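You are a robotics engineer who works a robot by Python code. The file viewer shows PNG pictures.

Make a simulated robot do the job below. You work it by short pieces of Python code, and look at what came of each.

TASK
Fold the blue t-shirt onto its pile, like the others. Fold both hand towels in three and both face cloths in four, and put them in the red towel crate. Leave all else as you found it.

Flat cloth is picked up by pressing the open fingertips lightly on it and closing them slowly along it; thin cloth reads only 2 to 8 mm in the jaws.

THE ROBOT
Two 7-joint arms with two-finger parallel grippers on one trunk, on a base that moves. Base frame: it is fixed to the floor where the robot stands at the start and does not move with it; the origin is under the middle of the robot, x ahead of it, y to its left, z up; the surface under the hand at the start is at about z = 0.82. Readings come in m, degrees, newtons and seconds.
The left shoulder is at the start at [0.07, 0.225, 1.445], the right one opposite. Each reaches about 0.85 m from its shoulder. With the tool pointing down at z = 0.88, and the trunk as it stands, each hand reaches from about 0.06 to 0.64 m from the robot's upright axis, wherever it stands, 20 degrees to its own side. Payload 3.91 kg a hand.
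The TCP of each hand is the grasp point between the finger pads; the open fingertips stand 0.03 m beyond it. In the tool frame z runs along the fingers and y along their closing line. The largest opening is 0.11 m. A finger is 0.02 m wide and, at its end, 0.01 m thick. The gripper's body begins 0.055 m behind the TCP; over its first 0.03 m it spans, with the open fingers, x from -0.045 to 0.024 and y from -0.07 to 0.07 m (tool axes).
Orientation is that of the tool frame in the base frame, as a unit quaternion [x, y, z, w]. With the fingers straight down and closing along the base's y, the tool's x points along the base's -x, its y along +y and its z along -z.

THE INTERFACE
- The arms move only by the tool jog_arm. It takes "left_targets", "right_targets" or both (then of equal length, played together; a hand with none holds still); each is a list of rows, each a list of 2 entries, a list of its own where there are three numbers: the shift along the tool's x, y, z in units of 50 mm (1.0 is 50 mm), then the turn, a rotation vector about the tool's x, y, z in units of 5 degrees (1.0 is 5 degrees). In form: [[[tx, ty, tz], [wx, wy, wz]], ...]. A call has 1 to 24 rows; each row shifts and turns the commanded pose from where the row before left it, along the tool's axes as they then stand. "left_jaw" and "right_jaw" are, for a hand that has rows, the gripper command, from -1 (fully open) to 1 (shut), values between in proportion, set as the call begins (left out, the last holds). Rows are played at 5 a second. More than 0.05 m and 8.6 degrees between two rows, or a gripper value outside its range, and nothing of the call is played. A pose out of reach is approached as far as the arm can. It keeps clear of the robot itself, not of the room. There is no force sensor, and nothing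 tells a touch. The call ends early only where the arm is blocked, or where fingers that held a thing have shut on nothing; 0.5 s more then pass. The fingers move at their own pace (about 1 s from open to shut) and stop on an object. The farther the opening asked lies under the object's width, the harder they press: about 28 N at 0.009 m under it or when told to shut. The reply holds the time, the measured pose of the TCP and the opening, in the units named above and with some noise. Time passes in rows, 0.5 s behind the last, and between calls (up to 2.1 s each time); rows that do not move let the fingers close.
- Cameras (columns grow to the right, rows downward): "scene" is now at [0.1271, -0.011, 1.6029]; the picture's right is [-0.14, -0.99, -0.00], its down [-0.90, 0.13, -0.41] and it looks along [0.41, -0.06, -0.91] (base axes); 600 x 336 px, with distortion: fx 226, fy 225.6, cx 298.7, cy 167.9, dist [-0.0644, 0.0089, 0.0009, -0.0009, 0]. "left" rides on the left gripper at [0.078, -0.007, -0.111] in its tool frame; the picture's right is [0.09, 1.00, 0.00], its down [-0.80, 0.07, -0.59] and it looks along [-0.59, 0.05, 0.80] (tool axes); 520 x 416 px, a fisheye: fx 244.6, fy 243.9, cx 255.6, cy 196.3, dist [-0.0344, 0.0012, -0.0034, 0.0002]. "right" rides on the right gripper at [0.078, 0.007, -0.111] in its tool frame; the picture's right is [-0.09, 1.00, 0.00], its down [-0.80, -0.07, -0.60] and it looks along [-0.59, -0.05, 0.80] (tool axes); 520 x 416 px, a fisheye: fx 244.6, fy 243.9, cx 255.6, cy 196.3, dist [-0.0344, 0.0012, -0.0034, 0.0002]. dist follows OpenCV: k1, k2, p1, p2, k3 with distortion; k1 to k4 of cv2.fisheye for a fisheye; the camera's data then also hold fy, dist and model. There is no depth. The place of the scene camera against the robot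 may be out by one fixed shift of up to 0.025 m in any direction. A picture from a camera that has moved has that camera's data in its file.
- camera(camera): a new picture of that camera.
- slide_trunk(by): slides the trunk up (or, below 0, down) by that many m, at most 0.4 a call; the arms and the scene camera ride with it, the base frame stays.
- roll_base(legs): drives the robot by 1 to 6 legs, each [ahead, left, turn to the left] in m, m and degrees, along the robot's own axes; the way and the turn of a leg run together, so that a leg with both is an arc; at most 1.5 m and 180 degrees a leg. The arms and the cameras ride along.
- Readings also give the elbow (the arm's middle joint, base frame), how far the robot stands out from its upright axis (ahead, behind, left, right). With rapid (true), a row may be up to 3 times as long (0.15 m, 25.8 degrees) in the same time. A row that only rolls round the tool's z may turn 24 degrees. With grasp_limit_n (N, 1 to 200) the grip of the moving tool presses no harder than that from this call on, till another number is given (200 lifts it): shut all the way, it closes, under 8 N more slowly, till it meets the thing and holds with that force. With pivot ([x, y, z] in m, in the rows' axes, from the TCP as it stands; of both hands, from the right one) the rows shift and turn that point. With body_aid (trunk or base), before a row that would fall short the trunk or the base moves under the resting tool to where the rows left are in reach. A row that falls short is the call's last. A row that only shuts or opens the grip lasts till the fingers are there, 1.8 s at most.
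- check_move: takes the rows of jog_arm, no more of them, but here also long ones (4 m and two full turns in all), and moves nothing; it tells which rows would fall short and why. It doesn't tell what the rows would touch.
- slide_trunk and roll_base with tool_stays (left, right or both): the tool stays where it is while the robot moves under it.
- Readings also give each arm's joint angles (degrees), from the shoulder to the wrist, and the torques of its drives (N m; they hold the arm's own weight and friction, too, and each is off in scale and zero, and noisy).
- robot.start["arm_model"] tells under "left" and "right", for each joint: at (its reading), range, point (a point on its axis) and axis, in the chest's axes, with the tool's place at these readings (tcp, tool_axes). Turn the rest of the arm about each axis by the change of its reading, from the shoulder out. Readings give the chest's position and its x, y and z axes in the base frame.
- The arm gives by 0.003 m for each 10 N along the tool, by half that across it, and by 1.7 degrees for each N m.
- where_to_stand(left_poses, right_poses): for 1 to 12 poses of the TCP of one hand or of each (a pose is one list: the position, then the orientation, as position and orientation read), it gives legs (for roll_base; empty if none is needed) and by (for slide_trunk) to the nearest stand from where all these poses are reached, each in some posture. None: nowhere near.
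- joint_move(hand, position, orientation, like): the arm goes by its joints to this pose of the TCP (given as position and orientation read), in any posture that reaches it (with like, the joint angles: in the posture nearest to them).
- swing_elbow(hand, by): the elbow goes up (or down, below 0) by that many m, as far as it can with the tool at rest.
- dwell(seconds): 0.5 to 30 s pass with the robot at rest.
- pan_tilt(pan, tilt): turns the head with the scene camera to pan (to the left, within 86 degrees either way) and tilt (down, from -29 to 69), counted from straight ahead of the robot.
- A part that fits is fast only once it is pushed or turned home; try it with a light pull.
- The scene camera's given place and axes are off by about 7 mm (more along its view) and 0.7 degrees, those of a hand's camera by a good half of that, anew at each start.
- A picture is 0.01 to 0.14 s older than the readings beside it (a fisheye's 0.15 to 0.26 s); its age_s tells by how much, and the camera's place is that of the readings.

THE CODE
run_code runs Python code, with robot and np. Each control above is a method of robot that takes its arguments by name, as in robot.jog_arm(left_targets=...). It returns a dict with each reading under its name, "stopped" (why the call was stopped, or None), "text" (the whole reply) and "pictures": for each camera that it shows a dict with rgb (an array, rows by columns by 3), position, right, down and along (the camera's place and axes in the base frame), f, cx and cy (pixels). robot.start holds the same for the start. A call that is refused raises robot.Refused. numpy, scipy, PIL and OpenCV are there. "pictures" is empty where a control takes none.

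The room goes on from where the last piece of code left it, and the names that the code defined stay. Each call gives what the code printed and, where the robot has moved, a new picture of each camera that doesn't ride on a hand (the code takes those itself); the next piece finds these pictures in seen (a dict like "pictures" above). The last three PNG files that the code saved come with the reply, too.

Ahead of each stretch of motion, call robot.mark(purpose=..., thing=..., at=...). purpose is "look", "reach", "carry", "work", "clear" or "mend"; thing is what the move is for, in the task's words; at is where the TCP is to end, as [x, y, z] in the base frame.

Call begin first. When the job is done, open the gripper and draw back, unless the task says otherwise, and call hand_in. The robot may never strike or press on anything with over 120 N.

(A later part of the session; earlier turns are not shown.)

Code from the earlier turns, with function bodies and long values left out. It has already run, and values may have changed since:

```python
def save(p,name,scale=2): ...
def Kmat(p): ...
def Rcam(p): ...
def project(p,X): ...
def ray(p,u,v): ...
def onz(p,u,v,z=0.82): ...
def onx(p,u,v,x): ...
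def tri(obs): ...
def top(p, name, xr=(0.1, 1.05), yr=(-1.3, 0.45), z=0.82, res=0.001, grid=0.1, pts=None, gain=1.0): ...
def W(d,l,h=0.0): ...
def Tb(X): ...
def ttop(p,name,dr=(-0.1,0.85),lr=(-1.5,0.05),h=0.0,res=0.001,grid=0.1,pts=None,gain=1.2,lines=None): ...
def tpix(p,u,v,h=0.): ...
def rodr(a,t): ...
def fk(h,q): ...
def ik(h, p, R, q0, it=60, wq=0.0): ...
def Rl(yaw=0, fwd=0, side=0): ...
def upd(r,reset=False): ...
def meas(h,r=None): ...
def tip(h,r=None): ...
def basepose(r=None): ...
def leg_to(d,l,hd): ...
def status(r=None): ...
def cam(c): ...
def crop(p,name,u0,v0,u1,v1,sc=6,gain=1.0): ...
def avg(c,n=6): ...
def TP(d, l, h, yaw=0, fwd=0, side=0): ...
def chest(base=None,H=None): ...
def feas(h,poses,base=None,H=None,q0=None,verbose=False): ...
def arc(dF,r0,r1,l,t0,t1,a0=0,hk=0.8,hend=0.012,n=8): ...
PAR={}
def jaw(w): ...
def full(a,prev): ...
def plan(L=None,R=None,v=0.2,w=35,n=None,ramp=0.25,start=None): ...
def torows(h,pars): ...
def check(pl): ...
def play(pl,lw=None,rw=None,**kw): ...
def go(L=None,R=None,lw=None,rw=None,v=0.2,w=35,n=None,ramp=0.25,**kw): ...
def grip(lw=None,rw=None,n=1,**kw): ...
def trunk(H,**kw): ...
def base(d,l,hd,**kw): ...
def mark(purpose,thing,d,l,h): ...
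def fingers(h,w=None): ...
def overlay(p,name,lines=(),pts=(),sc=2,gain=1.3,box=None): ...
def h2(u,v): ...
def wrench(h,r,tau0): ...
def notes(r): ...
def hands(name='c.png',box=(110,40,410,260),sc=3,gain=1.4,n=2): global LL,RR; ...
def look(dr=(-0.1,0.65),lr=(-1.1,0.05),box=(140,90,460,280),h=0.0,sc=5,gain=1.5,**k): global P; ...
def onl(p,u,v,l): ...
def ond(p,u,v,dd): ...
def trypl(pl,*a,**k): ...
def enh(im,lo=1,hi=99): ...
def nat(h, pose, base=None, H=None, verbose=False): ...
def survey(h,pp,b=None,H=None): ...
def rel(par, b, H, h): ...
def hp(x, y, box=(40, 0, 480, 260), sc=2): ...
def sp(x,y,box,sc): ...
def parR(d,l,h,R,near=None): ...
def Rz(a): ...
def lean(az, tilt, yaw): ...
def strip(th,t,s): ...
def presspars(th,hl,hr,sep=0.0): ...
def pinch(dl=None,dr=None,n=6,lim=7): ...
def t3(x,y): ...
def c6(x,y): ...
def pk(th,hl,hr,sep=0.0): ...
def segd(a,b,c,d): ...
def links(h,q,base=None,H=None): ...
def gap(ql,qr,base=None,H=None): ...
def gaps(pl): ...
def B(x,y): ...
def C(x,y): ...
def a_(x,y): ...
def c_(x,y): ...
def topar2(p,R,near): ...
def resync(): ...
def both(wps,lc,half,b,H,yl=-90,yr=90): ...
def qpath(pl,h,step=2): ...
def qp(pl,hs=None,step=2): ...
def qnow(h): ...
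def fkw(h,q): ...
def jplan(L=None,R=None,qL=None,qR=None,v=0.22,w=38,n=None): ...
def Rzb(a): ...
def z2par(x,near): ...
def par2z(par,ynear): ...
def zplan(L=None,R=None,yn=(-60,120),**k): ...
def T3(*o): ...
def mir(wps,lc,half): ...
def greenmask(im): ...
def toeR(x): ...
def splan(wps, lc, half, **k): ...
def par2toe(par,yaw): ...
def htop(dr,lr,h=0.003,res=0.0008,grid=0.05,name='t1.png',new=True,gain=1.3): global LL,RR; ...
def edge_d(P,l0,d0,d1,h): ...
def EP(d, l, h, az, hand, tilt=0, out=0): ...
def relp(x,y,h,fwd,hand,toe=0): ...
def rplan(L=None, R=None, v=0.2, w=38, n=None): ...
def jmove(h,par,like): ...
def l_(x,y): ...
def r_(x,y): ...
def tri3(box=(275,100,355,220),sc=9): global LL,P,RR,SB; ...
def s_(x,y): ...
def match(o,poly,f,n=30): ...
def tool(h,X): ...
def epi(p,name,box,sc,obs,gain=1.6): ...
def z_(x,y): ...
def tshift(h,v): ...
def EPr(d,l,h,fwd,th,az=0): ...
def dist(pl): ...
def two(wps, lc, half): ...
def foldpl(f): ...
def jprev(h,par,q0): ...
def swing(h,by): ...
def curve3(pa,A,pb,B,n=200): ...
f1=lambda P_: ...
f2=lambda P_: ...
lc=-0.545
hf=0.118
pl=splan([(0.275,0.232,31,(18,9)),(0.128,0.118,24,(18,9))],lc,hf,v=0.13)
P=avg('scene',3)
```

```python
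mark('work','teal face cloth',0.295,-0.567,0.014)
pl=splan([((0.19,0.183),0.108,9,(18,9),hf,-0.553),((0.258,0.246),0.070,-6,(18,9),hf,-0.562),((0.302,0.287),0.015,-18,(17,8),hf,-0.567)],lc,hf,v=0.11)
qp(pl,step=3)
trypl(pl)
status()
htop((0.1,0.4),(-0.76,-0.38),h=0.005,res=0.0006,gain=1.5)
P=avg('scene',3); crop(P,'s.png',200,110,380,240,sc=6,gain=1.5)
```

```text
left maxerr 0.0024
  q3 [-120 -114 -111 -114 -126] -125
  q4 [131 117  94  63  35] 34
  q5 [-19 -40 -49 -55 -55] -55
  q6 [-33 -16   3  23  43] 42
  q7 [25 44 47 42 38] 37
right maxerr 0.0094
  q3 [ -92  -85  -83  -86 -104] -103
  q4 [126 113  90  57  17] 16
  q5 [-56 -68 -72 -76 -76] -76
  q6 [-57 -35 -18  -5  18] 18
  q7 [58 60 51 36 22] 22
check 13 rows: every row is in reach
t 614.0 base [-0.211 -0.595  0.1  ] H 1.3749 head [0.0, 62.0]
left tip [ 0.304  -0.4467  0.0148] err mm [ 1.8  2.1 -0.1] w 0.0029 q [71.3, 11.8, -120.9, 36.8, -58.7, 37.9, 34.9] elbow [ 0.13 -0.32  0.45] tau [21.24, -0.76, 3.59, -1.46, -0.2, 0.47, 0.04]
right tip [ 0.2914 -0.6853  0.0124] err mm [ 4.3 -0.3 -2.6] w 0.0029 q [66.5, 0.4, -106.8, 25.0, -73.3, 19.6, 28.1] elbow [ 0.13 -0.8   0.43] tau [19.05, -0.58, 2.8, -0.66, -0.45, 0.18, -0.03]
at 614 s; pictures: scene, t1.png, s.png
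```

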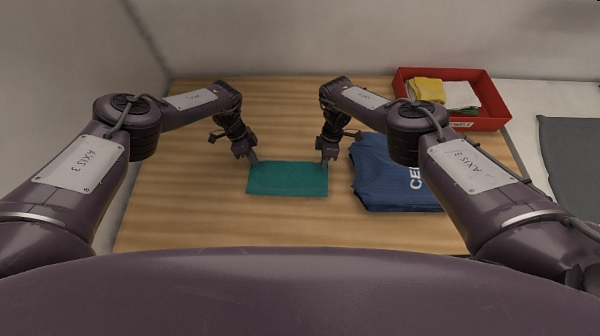

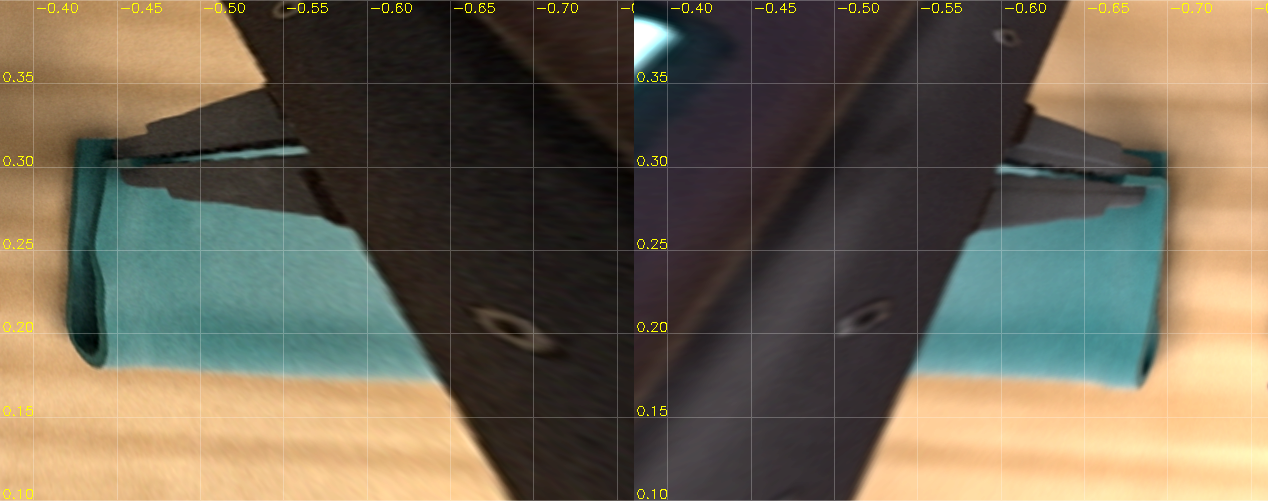

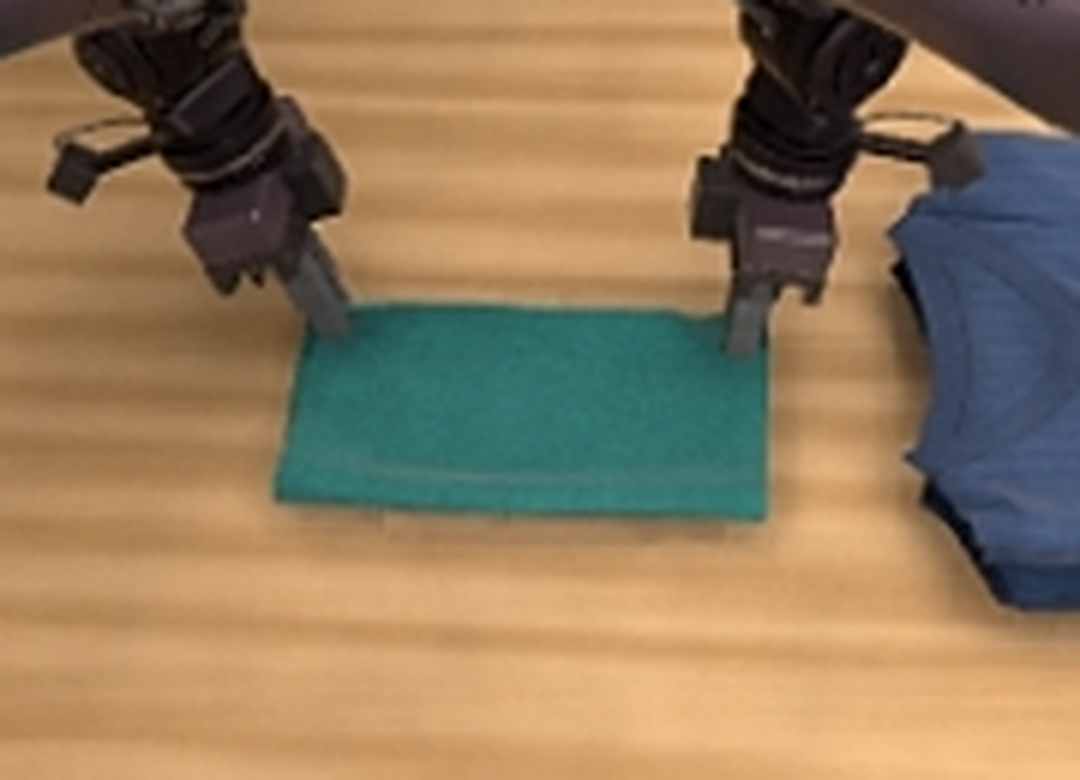

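```python
mark('clear','teal face cloth',0.30,-0.567,0.06)
pl={h:np.array([PAR[h]+np.array([0.002,0,0.005,0,0,0])*u for u in (0.3,0.7,1,1)]) for h in ('left','right')}
play(pl,0.03,0.03)
pl=splan([((0.306,0.290),0.06,-8,(15,8),0.124,-0.567)],lc,hf,v=0.09)
trypl(pl)
status()
htop((0.1,0.4),(-0.76,-0.38),h=0.008,res=0.0006,gain=1.5)
P=avg('scene',3); crop(P,'s.png',200,110,380,240,sc=6,gain=1.5)
Lw=[EP(0.28,-0.53,0.09,-40,'left',-3,6),EP(0.24,-0.672,0.045,-93,'left',-7,0)]
Rw=[EP(0.28,-0.80,0.16,12,'right',18,4),EP(0.28,-0.88,0.24,35,'right',40,0)]
pl=rplan(L=Lw,R=Rw,v=0.18,w=42); qp(pl,step=3); gaps(pl); check(pl)
```

```text
check 3 rows: every row is in reach
t 616.8 base [-0.211 -0.595  0.1  ] H 1.3741 head [0.0, 62.0]
left tip [ 0.3074 -0.4416  0.0599] err mm [ 1.2  1.3 -0.1] w 0.0298 q [77.3, 28.5, -111.1, 65.9, -56.7, 16.5, 40.9] elbow [ 0.12 -0.24  0.49] tau [20.23, -0.3, 6.22, 0.52, 0.27, 0.17, 0.11]
right tip [ 0.2896 -0.6927  0.0589] err mm [-0.4 -1.8 -1.1] w 0.0298 q [70.6, 21.9, -97.8, 64.8, -68.9, 1.3, 42.8] elbow [ 0.13 -0.91  0.46] tau [18.22, -0.01, 6.24, 0.94, 0.0, 0.17, -0.02]
left maxerr 0.0044
  q3 [-112 -116 -120 -125 -132] -127
  q4 [66 71 72 66 56] 49
  q5 [-58 -60 -61 -61 -59] -63
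  q6 [17 14 11 12 15] 9
  q7 [38 30 19  5 -7] -16
right maxerr 0.0006
  q3 [-97 -97 -97 -96 -96] -96
  q4 [ 72  95 111 118 119] 119
  q5 [-68 -64 -55 -45 -36] -33
  q6 [ -2 -12 -18 -13  -5] -2
  q7 [43 40 27  8 -7] -10
gap [0.202 0.202 0.191 0.179 0.164 0.135 0.11 ] q [  78.  -21. -128.   50.  -64.   10.  -16.] [ 78.  90. -96. 119. -34.  -3. -11.]
check 14 rows: every row is in reach
at 617 s; pictures: scene, t1.png, s.png
```

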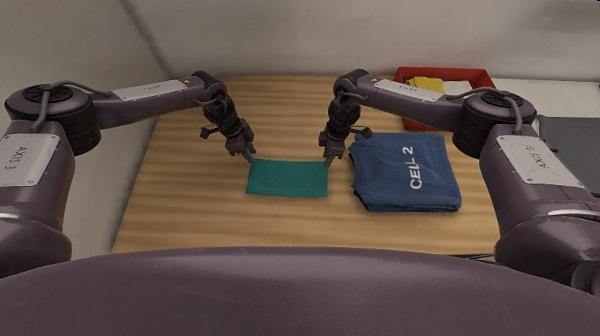

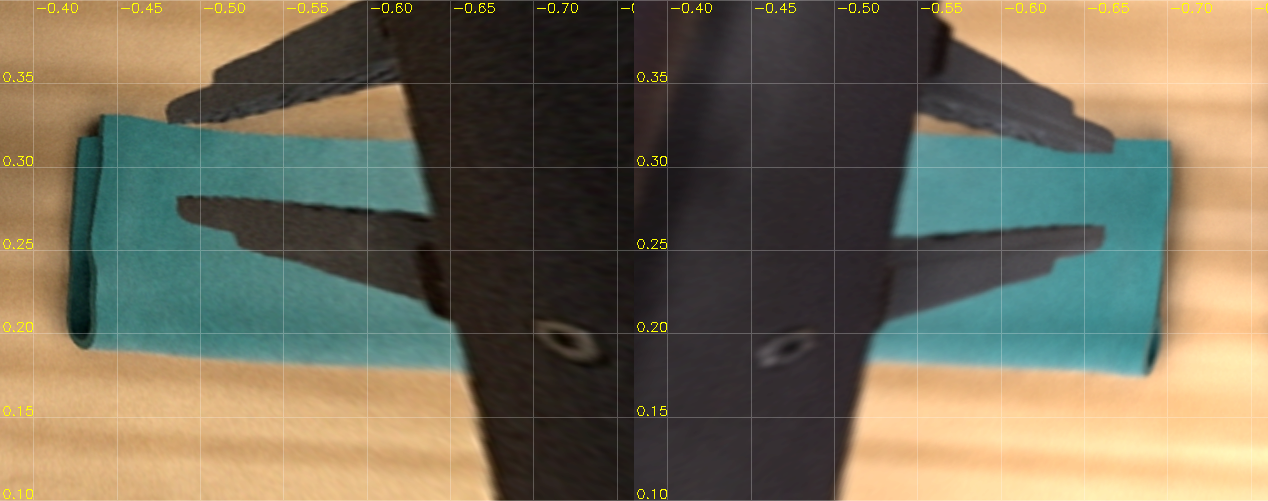

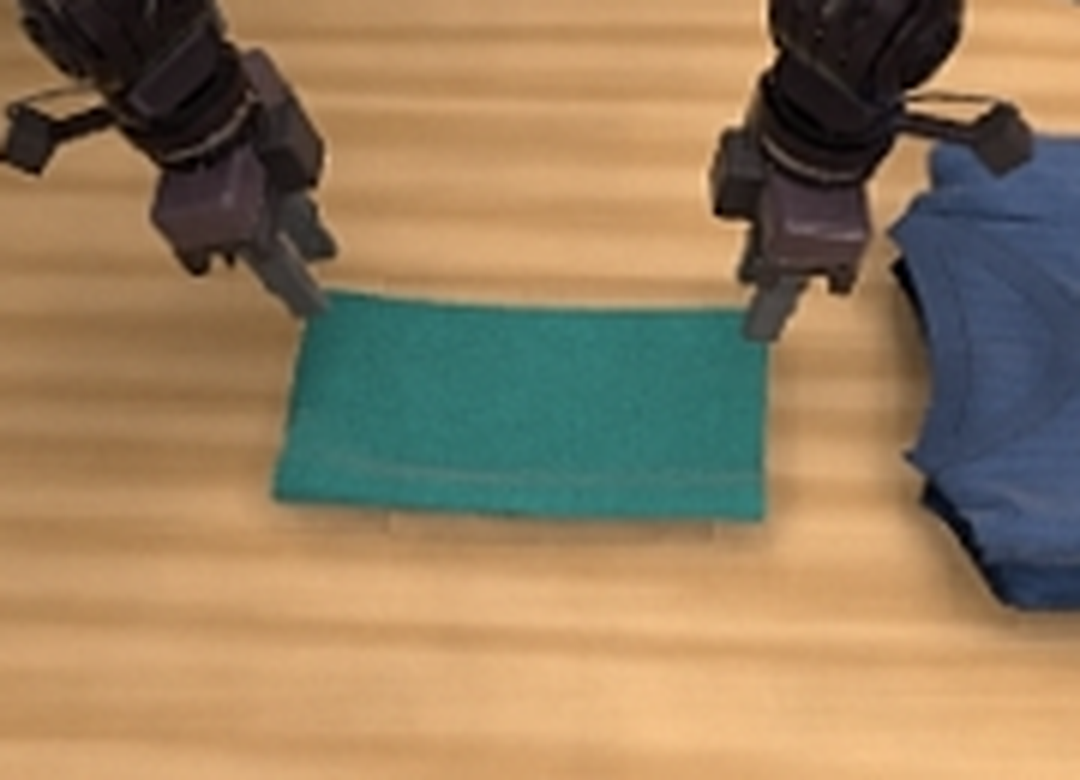

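```python
Lw=[EP(0.28,-0.53,0.09,-40,'left',-3,6),EP(0.247,-0.678,0.04,-93.5,'left',-7,0)]
Rw=[EP(0.28,-0.81,0.16,12,'right',18,4),EP(0.28,-0.90,0.22,35,'right',36,0)]
pl=rplan(L=Lw,R=Rw,v=0.18,w=42)
full={'left':np.array(list(pl['left'])+[EP(0.247,-0.682,0.002,-93.5,'left',-7,0)]),'right':np.array(list(pl['right'])+[pl['right'][-1]])}
c=check(full); qp(full,['left'],step=5)
mark('reach','teal face cloth',0.247,-0.665,0.003)
if 'every row' in c['text']: play(pl,0.045,0.05)
status()
LL=avg('left',2)
ttop(LL,'t1.png',(0.1,0.4),(-0.78,-0.38),0.006,0.0005,0.05,gain=1.5)
```

```text
check 15 rows: left hand would fall short: row 14, 15 (row 14: the arm would meet the robot's body; short by 0.007 m and 2.0 degrees; the last pose is in reach with the trunk moved by -0.35 m; with body_aid the robot looks for a place from which the rows are in reach)
left maxerr 0.0384
  q3 [-112 -118 -128] -72
  q4 [66 72 61] 22
  q5 [-58 -61 -60] -67
  q6 [16 11 14] -45
  q7 [38 23  0] -62
t 616.8 base [-0.211 -0.595  0.1  ] H 1.3741 head [0.0, 62.0]
left tip [ 0.3074 -0.4416  0.0599] err mm [ 1.2  1.3 -0.1] w 0.0298 q [77.3, 28.5, -111.1, 65.9, -56.7, 16.5, 40.9] elbow [ 0.12 -0.24  0.49] tau [20.23, -0.3, 6.22, 0.52, 0.27, 0.17, 0.11]
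right tip [ 0.2896 -0.6927  0.0589] err mm [-0.4 -1.8 -1.1] w 0.0298 q [70.6, 21.9, -97.8, 64.8, -68.9, 1.3, 42.8] elbow [ 0.13 -0.91  0.46] tau [18.22, -0.01, 6.24, 0.94, 0.0, 0.17, -0.02]
at 617 s; pictures: scene, t1.png
```

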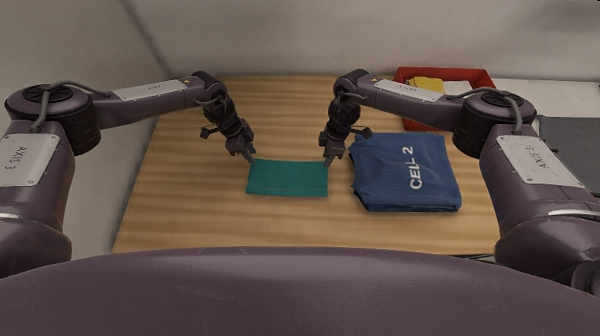

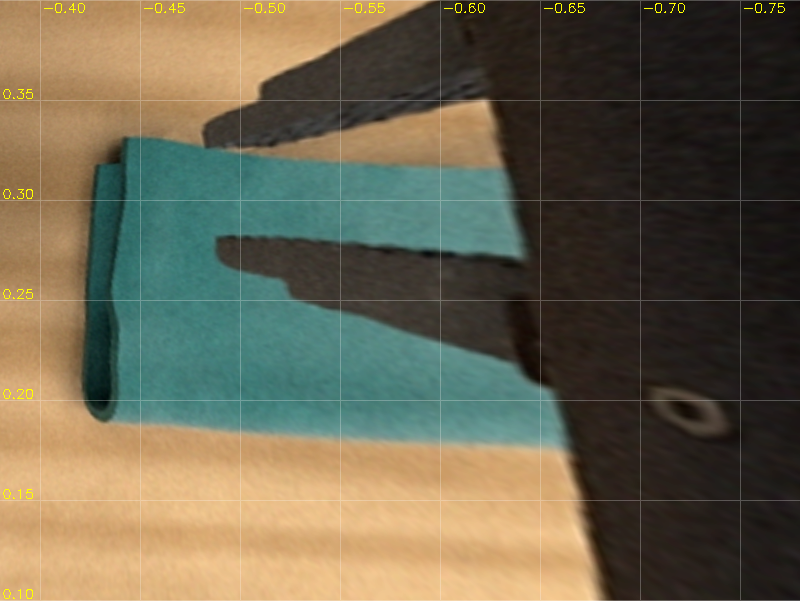

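```python
o=np.array([-0.006,0.09,0,0,0,0])
seq=[EP(0.28,-0.58,0.085,-42,'left',-3,6),EP(0.247,-0.678,0.04,-93.5,'left',-7,0),EP(0.247,-0.682,0.002,-93.5,'left',-7,0),EP(0.25,-0.63,0.043,-93.5,'left',3,0),EP(0.253,-0.57,0.078,-93.5,'left',14,0),EP(0.256,-0.51,0.054,-93.5,'left',25,0),EP(0.257,-0.465,0.024,-93.5,'left',36,0)]
pl=rplan(L=[x+o for x in seq],n=24); qp(pl,step=3); check(pl)
```

```text
left maxerr 0.001
  q3 [-112 -116 -120 -123 -128 -134 -134 -138] -137
  q4 [66 72 76 77 73 66 93 87] 75
  q5 [-58 -59 -60 -60 -58 -51 -37 -22] -12
  q6 [17 14 10  9  7  6  6 20] 33
  q7 [ 38  29  19   8  -5 -15 -26 -43] -48
check 24 rows: every row is in reach
at 617 s; pictures: scene
```

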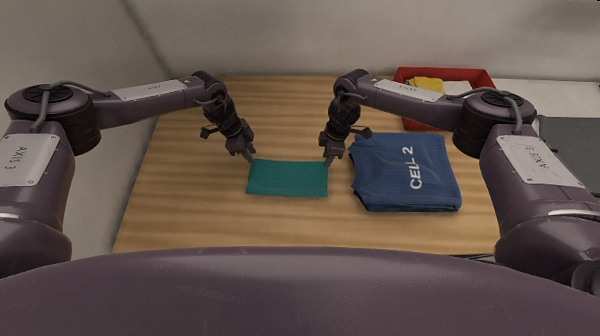

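```python
Lw=[EP(0.275,-0.50,0.075,-42,'left',-5,7),EP(0.241,-0.588,0.05,-93.5,'left',-7,0)]
Rw=[EP(0.275,-0.76,0.13,25,'right',12,4),EP(0.26,-0.81,0.17,60,'right',24,0)]
pl=rplan(L=Lw,R=Rw,v=0.18,w=42); gaps(pl)
if trypl(pl,0.045,0.05):
    base(-0.205,-0.685,0)
status()
LL=avg('left',2)
ttop(LL,'t1.png',(0.1,0.4),(-0.78,-0.38),0.006,0.0005,0.05,gain=1.5)
```

```text
gap [0.199 0.189 0.171 0.152 0.139 0.126 0.108] q [  87.   -7. -132.   71.  -56.    7.  -12.] [  81.   68. -102.  109.  -50.   -1.  -22.]
check 14 rows: every row is in reach
t 622.5 base [-0.203 -0.682  0.4  ] H 1.3746 head [0.0, 62.0]
left tip [ 0.2479 -0.6777  0.0488] err mm [0. 0. 0.] w 0.0449 q [85.2, -5.1, -129.3, 71.5, -58.3, 4.9, -13.8] elbow [ 0.16 -0.5   0.52] tau [19.19, -0.74, 4.85, -0.74, -0.12, -0.09, 0.05]
right tip [ 0.2656 -0.9027  0.1682] err mm [0. 0. 0.] w 0.0499 q [79.4, 67.8, -99.8, 109.3, -49.9, -1.7, -22.0] elbow [-0.01 -1.18  0.53] tau [12.85, 1.22, 7.75, 1.34, 0.71, 0.01, 0.05]
at 622 s; pictures: scene, t1.png
```

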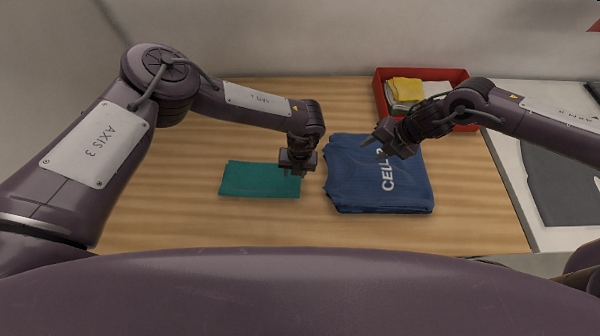

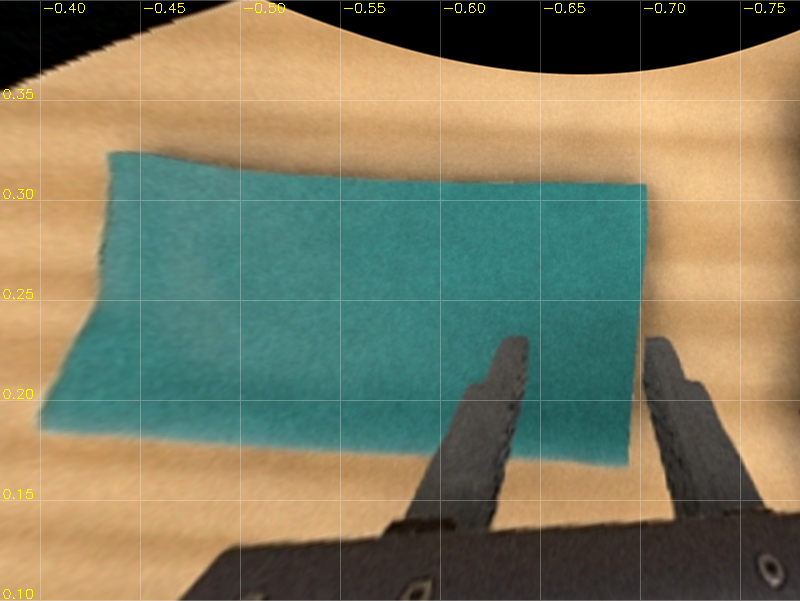

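```python
pl=rplan(L=[EP(0.245,-0.6835,0.014,-93.5,'left',-7,0),EP(0.245,-0.6835,0.0015,-93.5,'left',-7,0)],v=0.06)
if trypl(pl):
    pinch((0.001,0.017,0.001),None)
    grip(0,None,grasp_limit_n=30)
status()
LL=avg('left',2); crop(LL,'t1.png',100,40,420,300,sc=3,gain=1.6)
```

```text
check 5 rows: every row is in reach
t 629.3 base [-0.203 -0.682  0.4  ] H 1.374 head [0.0, 62.0]
left tip [ 0.2465 -0.6673  0.0053] err mm [ 0.6 -0.9  2.8] w 0.0083 q [74.7, -2.7, -123.0, 62.9, -61.1, -2.9, -23.3] elbow [ 0.15 -0.49  0.46] tau [15.4, -1.54, 3.48, -0.61, -0.18, -0.1, 0.05]
right tip [ 0.2654 -0.9015  0.1687] err mm [-0.2  1.3  0.6] w 0.0499 q [79.5, 67.8, -99.8, 109.2, -50.0, -1.6, -22.0] elbow [-0.01 -1.18  0.53] tau [12.17, 1.81, 7.55, 1.19, 0.8, 0.05, -0.06]
at 629 s; pictures: scene, t1.png
```

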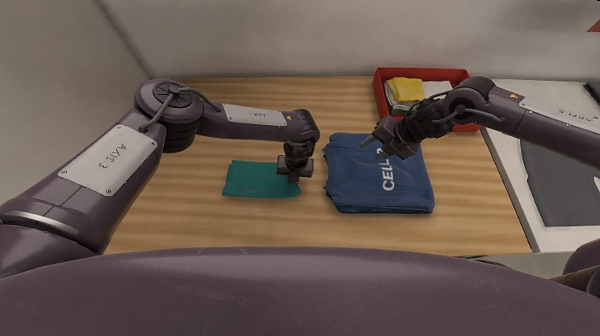

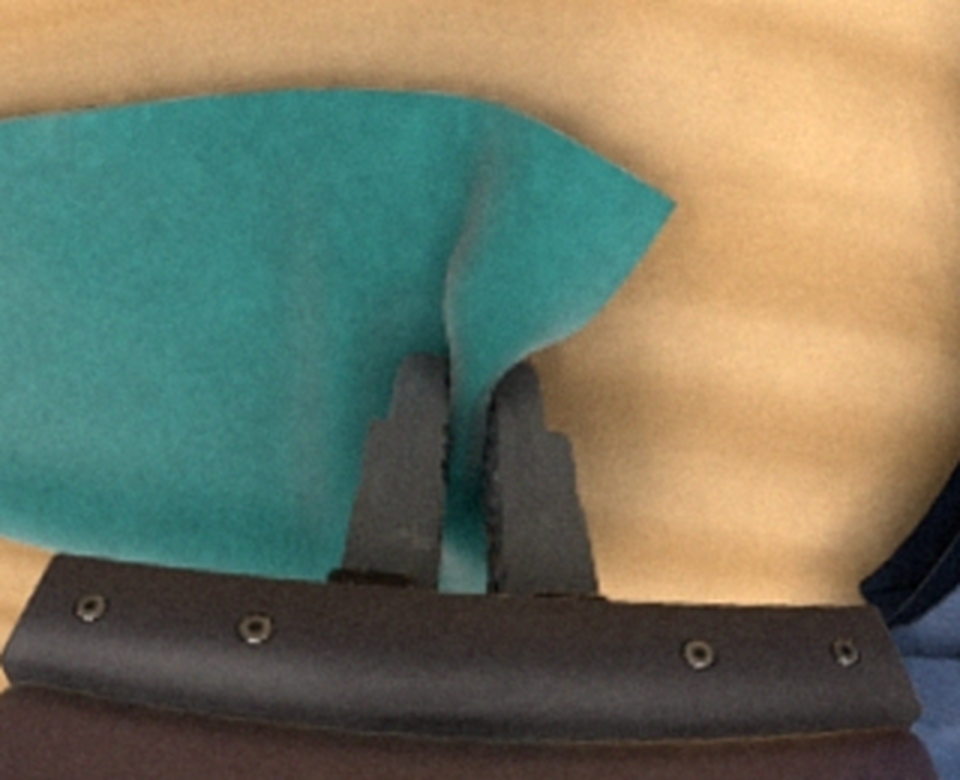

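```python
mark('work','teal face cloth',0.256,-0.465,0.022)
pl=rplan(L=[EP(0.248,-0.63,0.043,-93.5,'left',3,0),EP(0.251,-0.57,0.078,-93.5,'left',14,0)],v=0.12)
trypl(pl)
status()
LL=avg('left',2); crop(LL,'t1.png',60,0,460,300,sc=3,gain=1.6)
ttop(LL,'t0.png',(0.1,0.4),(-0.70,-0.38),0.008,0.0005,0.05,gain=1.5)
```

```text
check 7 rows: every row is in reach
t 631.7 base [-0.203 -0.682  0.4  ] H 1.3739 head [0.0, 62.0]
left tip [ 0.2505 -0.5695  0.0772] err mm [-0.5  0.6 -0.8] w 0.007 q [84.1, 35.5, -118.9, 93.1, -46.3, 1.8, -37.3] elbow [ 0.11 -0.3   0.52] tau [17.36, -0.97, 6.88, 1.01, 0.57, 0.16, 0.1]
right tip [ 0.2657 -0.9007  0.1688] err mm [0.1 2.1 0.7] w 0.0499 q [79.4, 68.0, -99.8, 109.3, -49.9, -1.5, -22.2] elbow [-0.01 -1.18  0.53] tau [12.4, 2.0, 7.5, 0.92, 0.79, 0.08, -0.04]
at 632 s; pictures: scene, t1.png, t0.png
```

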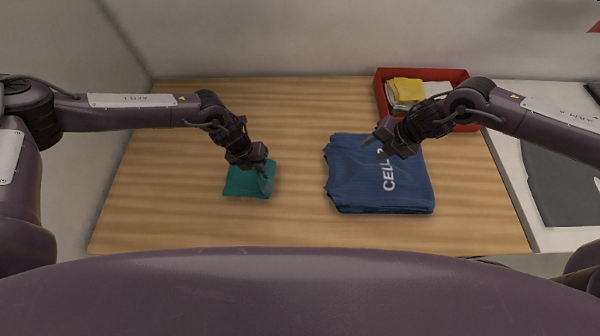

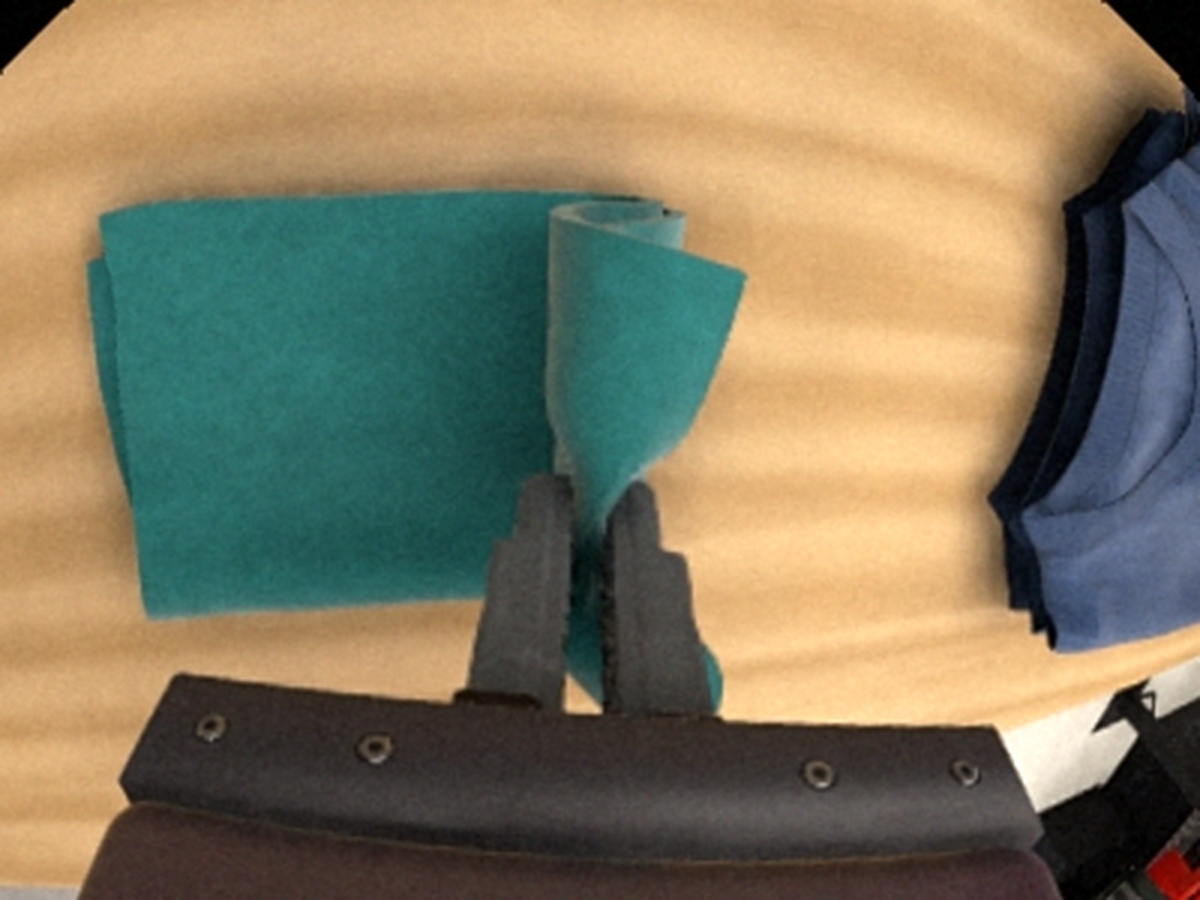

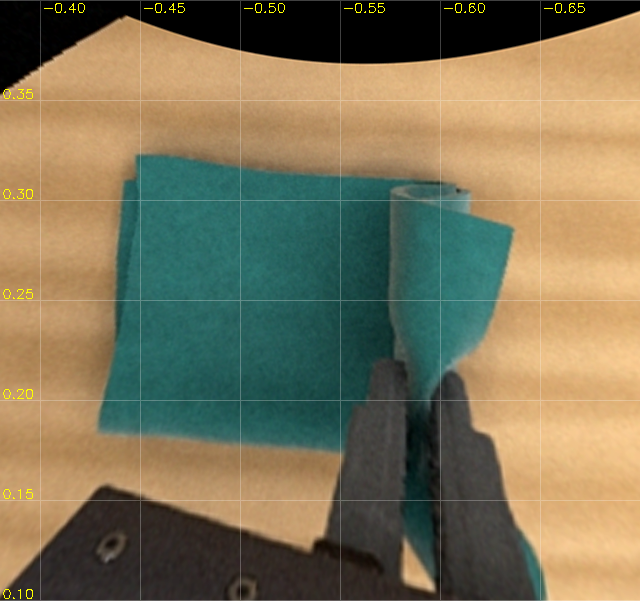

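```python
pl=rplan(L=[EP(0.254,-0.511,0.055,-93.5,'left',25,0),EP(0.256,-0.468,0.022,-93.5,'left',36,0)],v=0.1)
trypl(pl)
status()
LL=avg('left',2); crop(LL,'t1.png',60,0,460,300,sc=3,gain=1.6)
ttop(LL,'t0.png',(0.1,0.4),(-0.70,-0.38),0.012,0.0005,0.05,gain=1.5)
P=avg('scene',3); crop(P,'s.png',180,120,320,230,sc=7,gain=1.8)
```

```text
check 8 rows: every row is in reach
t 634.0 base [-0.203 -0.682  0.4  ] H 1.3748 head [0.0, 62.0]
left tip [ 0.2555 -0.4674  0.0214] err mm [-0.5  0.7 -0.7] w 0.0067 q [72.0, 48.3, -121.7, 74.5, -25.6, 31.3, -59.4] elbow [ 0.06 -0.24  0.48] tau [16.92, 2.37, 5.48, 0.77, 0.55, 0.4, 0.05]
right tip [ 0.2657 -0.9004  0.1688] err mm [0.  2.4 0.7] w 0.0499 q [79.3, 67.9, -99.9, 109.2, -49.8, -1.5, -22.2] elbow [-0.01 -1.18  0.53] tau [12.37, 1.57, 7.59, 0.93, 0.78, 0.14, -0.06]
at 634 s; pictures: scene, t1.png, t0.png, s.png
```

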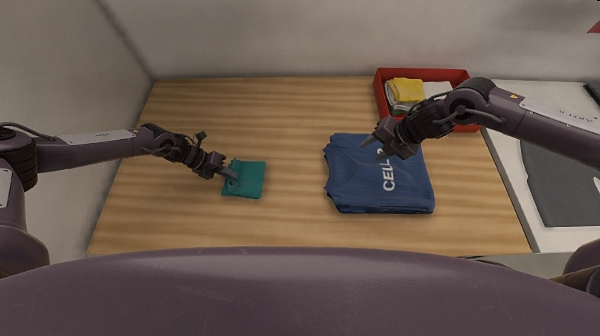

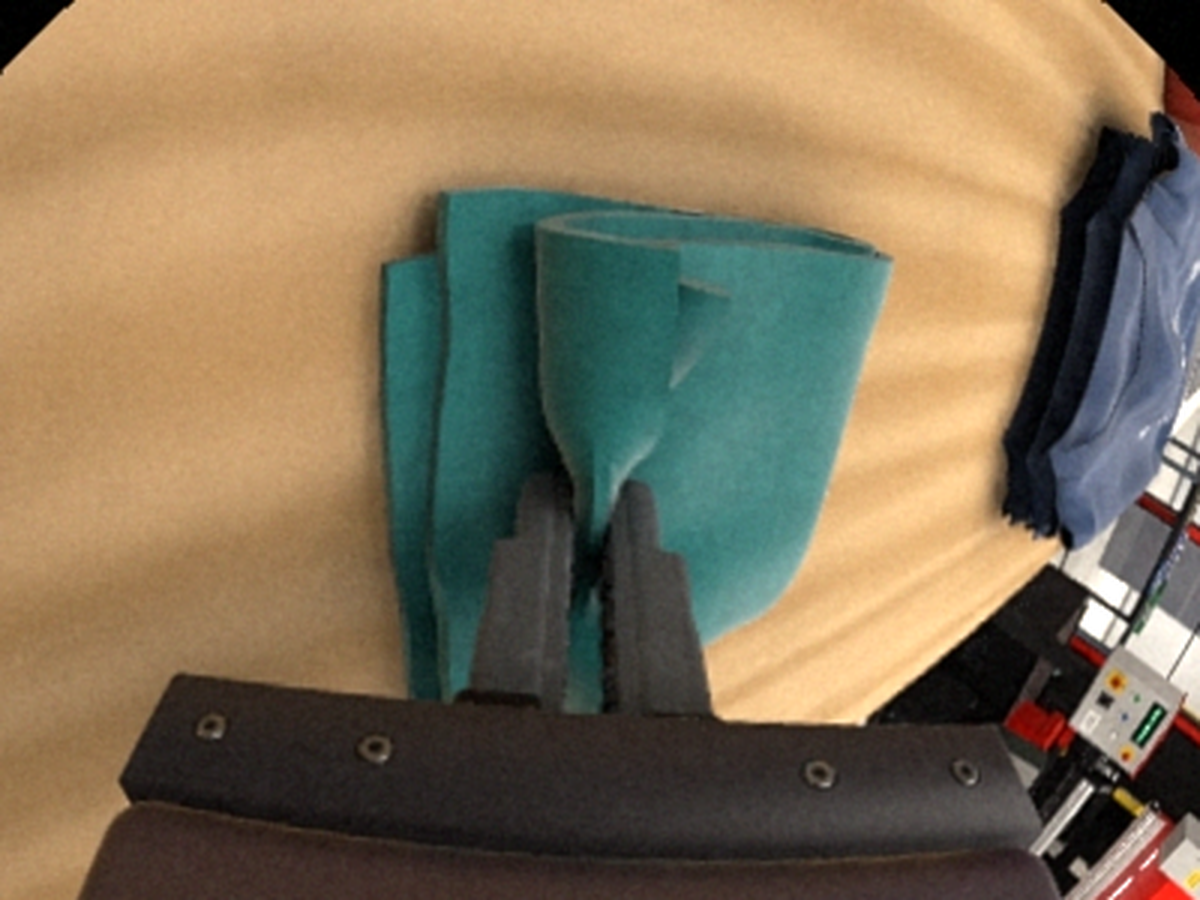

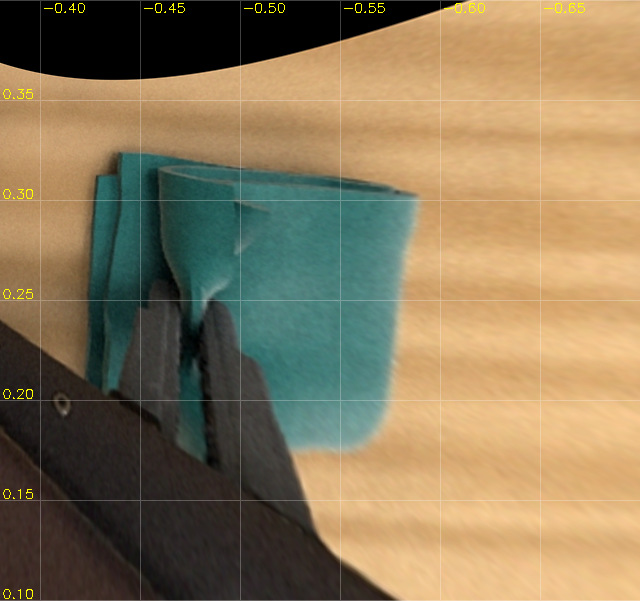

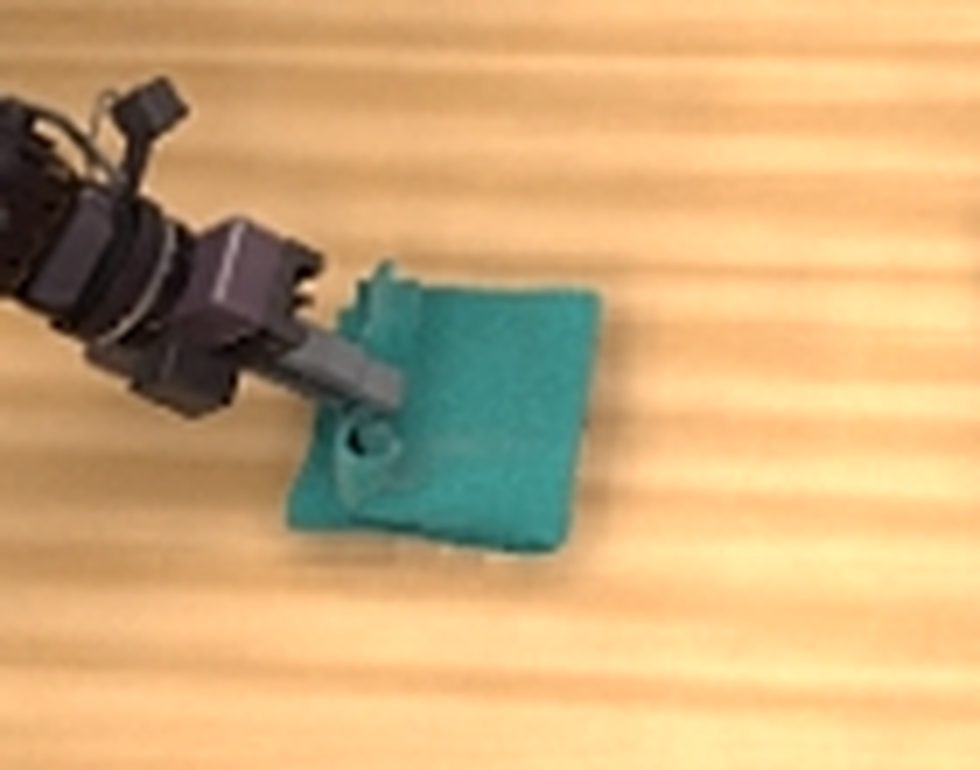

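```python
mark('clear','teal face cloth',0.258,-0.41,0.08)
a=EP(0.256,-0.468,0.025,-93.5,'left',36,0)
pl={'left':np.array([PAR['left']+(a-PAR['left'])*u for u in (0.3,0.6,1,1)])}
play(pl,0.024)
pl=rplan(L=[EP(0.257,-0.444,0.026,-93.5,'left',34,0),EP(0.258,-0.421,0.031,-93.5,'left',30,0),EP(0.258,-0.405,0.08,-85,'left',24,0)],v=0.08)
trypl(pl)
status()
LL=avg('left',2); crop(LL,'t1.png',60,0,460,300,sc=3,gain=1.6)
ttop(LL,'t0.png',(0.1,0.4),(-0.68,-0.36),0.015,0.0005,0.05,gain=1.5)
P=avg('scene',3); crop(P,'s.png',180,120,320,230,sc=7,gain=1.8)
```

```text
check 8 rows: every row is in reach
t 637.5 base [-0.203 -0.682  0.4  ] H 1.3748 head [0.0, 62.0]
left tip [ 0.2578 -0.4034  0.079 ] err mm [-0.2  1.6 -1. ] w 0.0237 q [84.5, 59.7, -122.6, 88.3, -38.6, 17.9, -54.4] elbow [ 0.03 -0.21  0.53] tau [15.54, -0.44, 6.72, 0.35, 0.5, 0.36, -0.04]
right tip [ 0.2656 -0.9002  0.1688] err mm [0.  2.5 0.7] w 0.0499 q [79.3, 67.8, -99.9, 109.1, -49.8, -1.5, -22.2] elbow [-0.01 -1.18  0.53] tau [12.34, 1.28, 7.4, 0.75, 0.78, 0.09, -0.01]
at 637 s; pictures: scene, t1.png, t0.png, s.png
```

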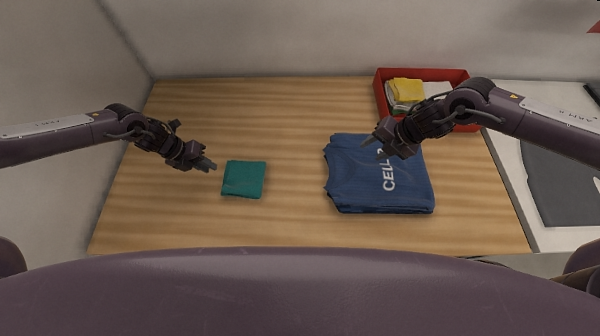

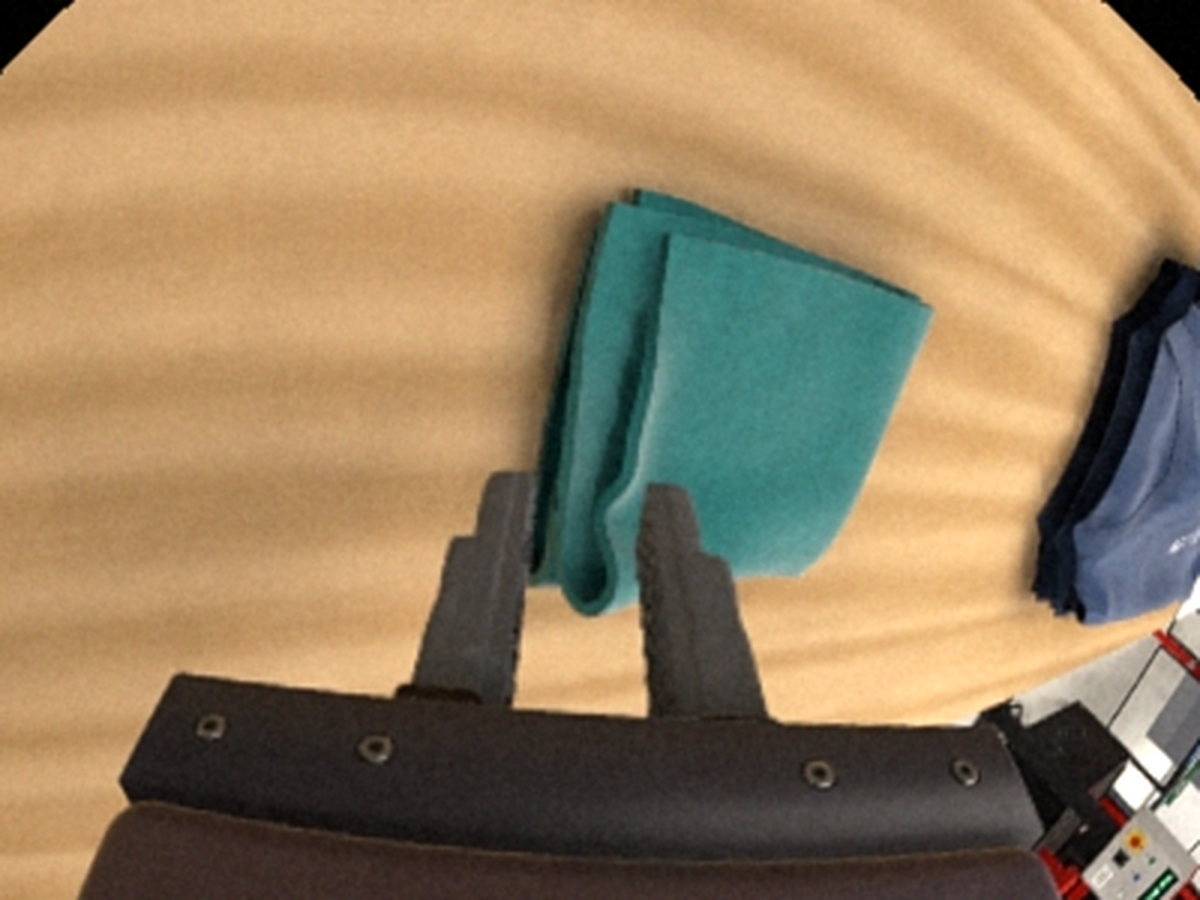

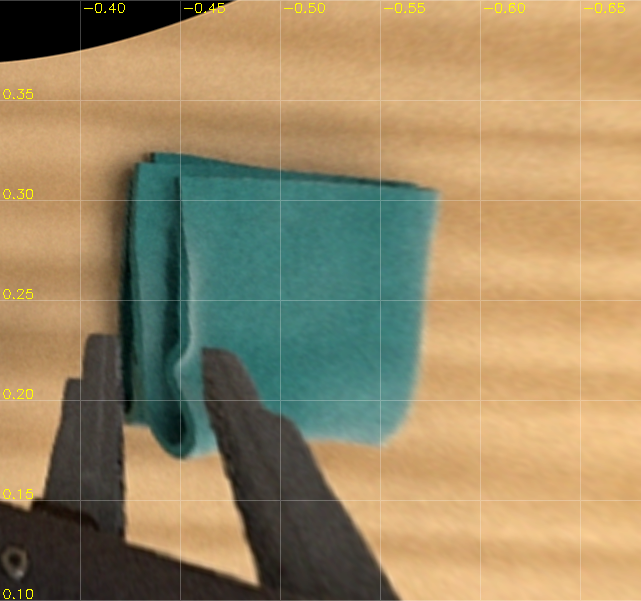

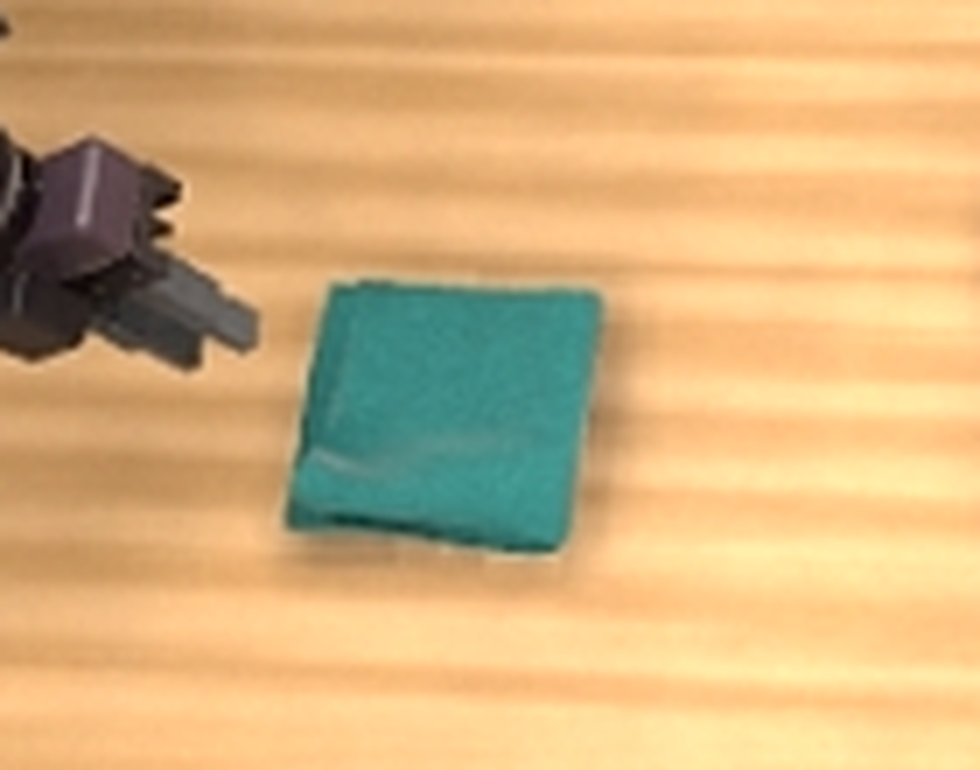

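```python
mark('reach','teal face cloth',0.245,-0.54,0.006)
Lw=[EP(0.255,-0.375,0.15,-70,'left',28,0),EP(0.25,-0.35,0.24,-50,'left',32,0)]
Rw=[EP(0.255,-0.70,0.125,76,'right',17,0),EP(0.245,-0.556,0.055,86,'right',9,0)]
pl=rplan(L=Lw,R=Rw,v=0.18,w=42); gaps(pl); qp(pl,step=3)
full={'right':np.array(list(pl['right'])+[EP(0.245,-0.553,0.005,86,'right',9,0),EP(0.245,-0.538,0.006,86,'right',9,0)]),'left':np.array(list(pl['left'])+[pl['left'][-1]]*2)}
c=check(full)
if 'every row' in c['text']: play(pl,0.05,0.054)
status()
RR=avg('right',2); crop(RR,'t1.png',60,0,460,300,sc=3,gain=1.3)
ttop(RR,'t0.png',(0.1,0.4),(-0.68,-0.36),0.012,0.0005,0.05,gain=1.2)
```

```text
gap [0.33  0.33  0.293 0.239 0.196 0.178 0.172] q [  99.   91. -111.  112.  -51.   11.  -28.] [  72.   -8. -108.   58.  -59.   -5.  -20.]
left maxerr 0.0002
  q3 [-122 -121 -119 -115 -111] -111
  q4 [ 89  93  98 106 112] 112
  q5 [-39 -40 -43 -46 -51] -50
  q6 [18 17 16 13 11] 10
  q7 [-53 -49 -45 -36 -28] -27
right maxerr 0.0007
  q3 [-100 -100 -101 -104 -108] -107
  q4 [108 106  96  79  58] 57
  q5 [-50 -53 -56 -58 -59] -59
  q6 [-2 -7 -9 -9 -5] -4
  q7 [-21 -16 -14 -15 -20] -19
check 15 rows: every row is in reach
t 641.2 base [-0.203 -0.682  0.4  ] H 1.375 head [0.0, 62.0]
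left tip [ 0.2491 -0.3483  0.2388] err mm [-1.   1.7 -1.2] w 0.0496 q [96.2, 91.7, -108.4, 113.4, -50.5, 10.2, -27.7] elbow [-0.13 -0.16  0.55] tau [8.93, -2.66, 7.95, 1.15, 1.03, 0.16, 0.03]
right tip [ 0.2453 -0.5548  0.0554] err mm [0.4 1.2 0.4] w 0.0539 q [71.5, -7.5, -107.2, 58.9, -59.4, -5.5, -19.4] elbow [ 0.14 -0.85  0.46] tau [16.93, -2.4, 6.1, 0.6, 0.32, 0.0, -0.04]
at 641 s; pictures: scene, t1.png, t0.png
```

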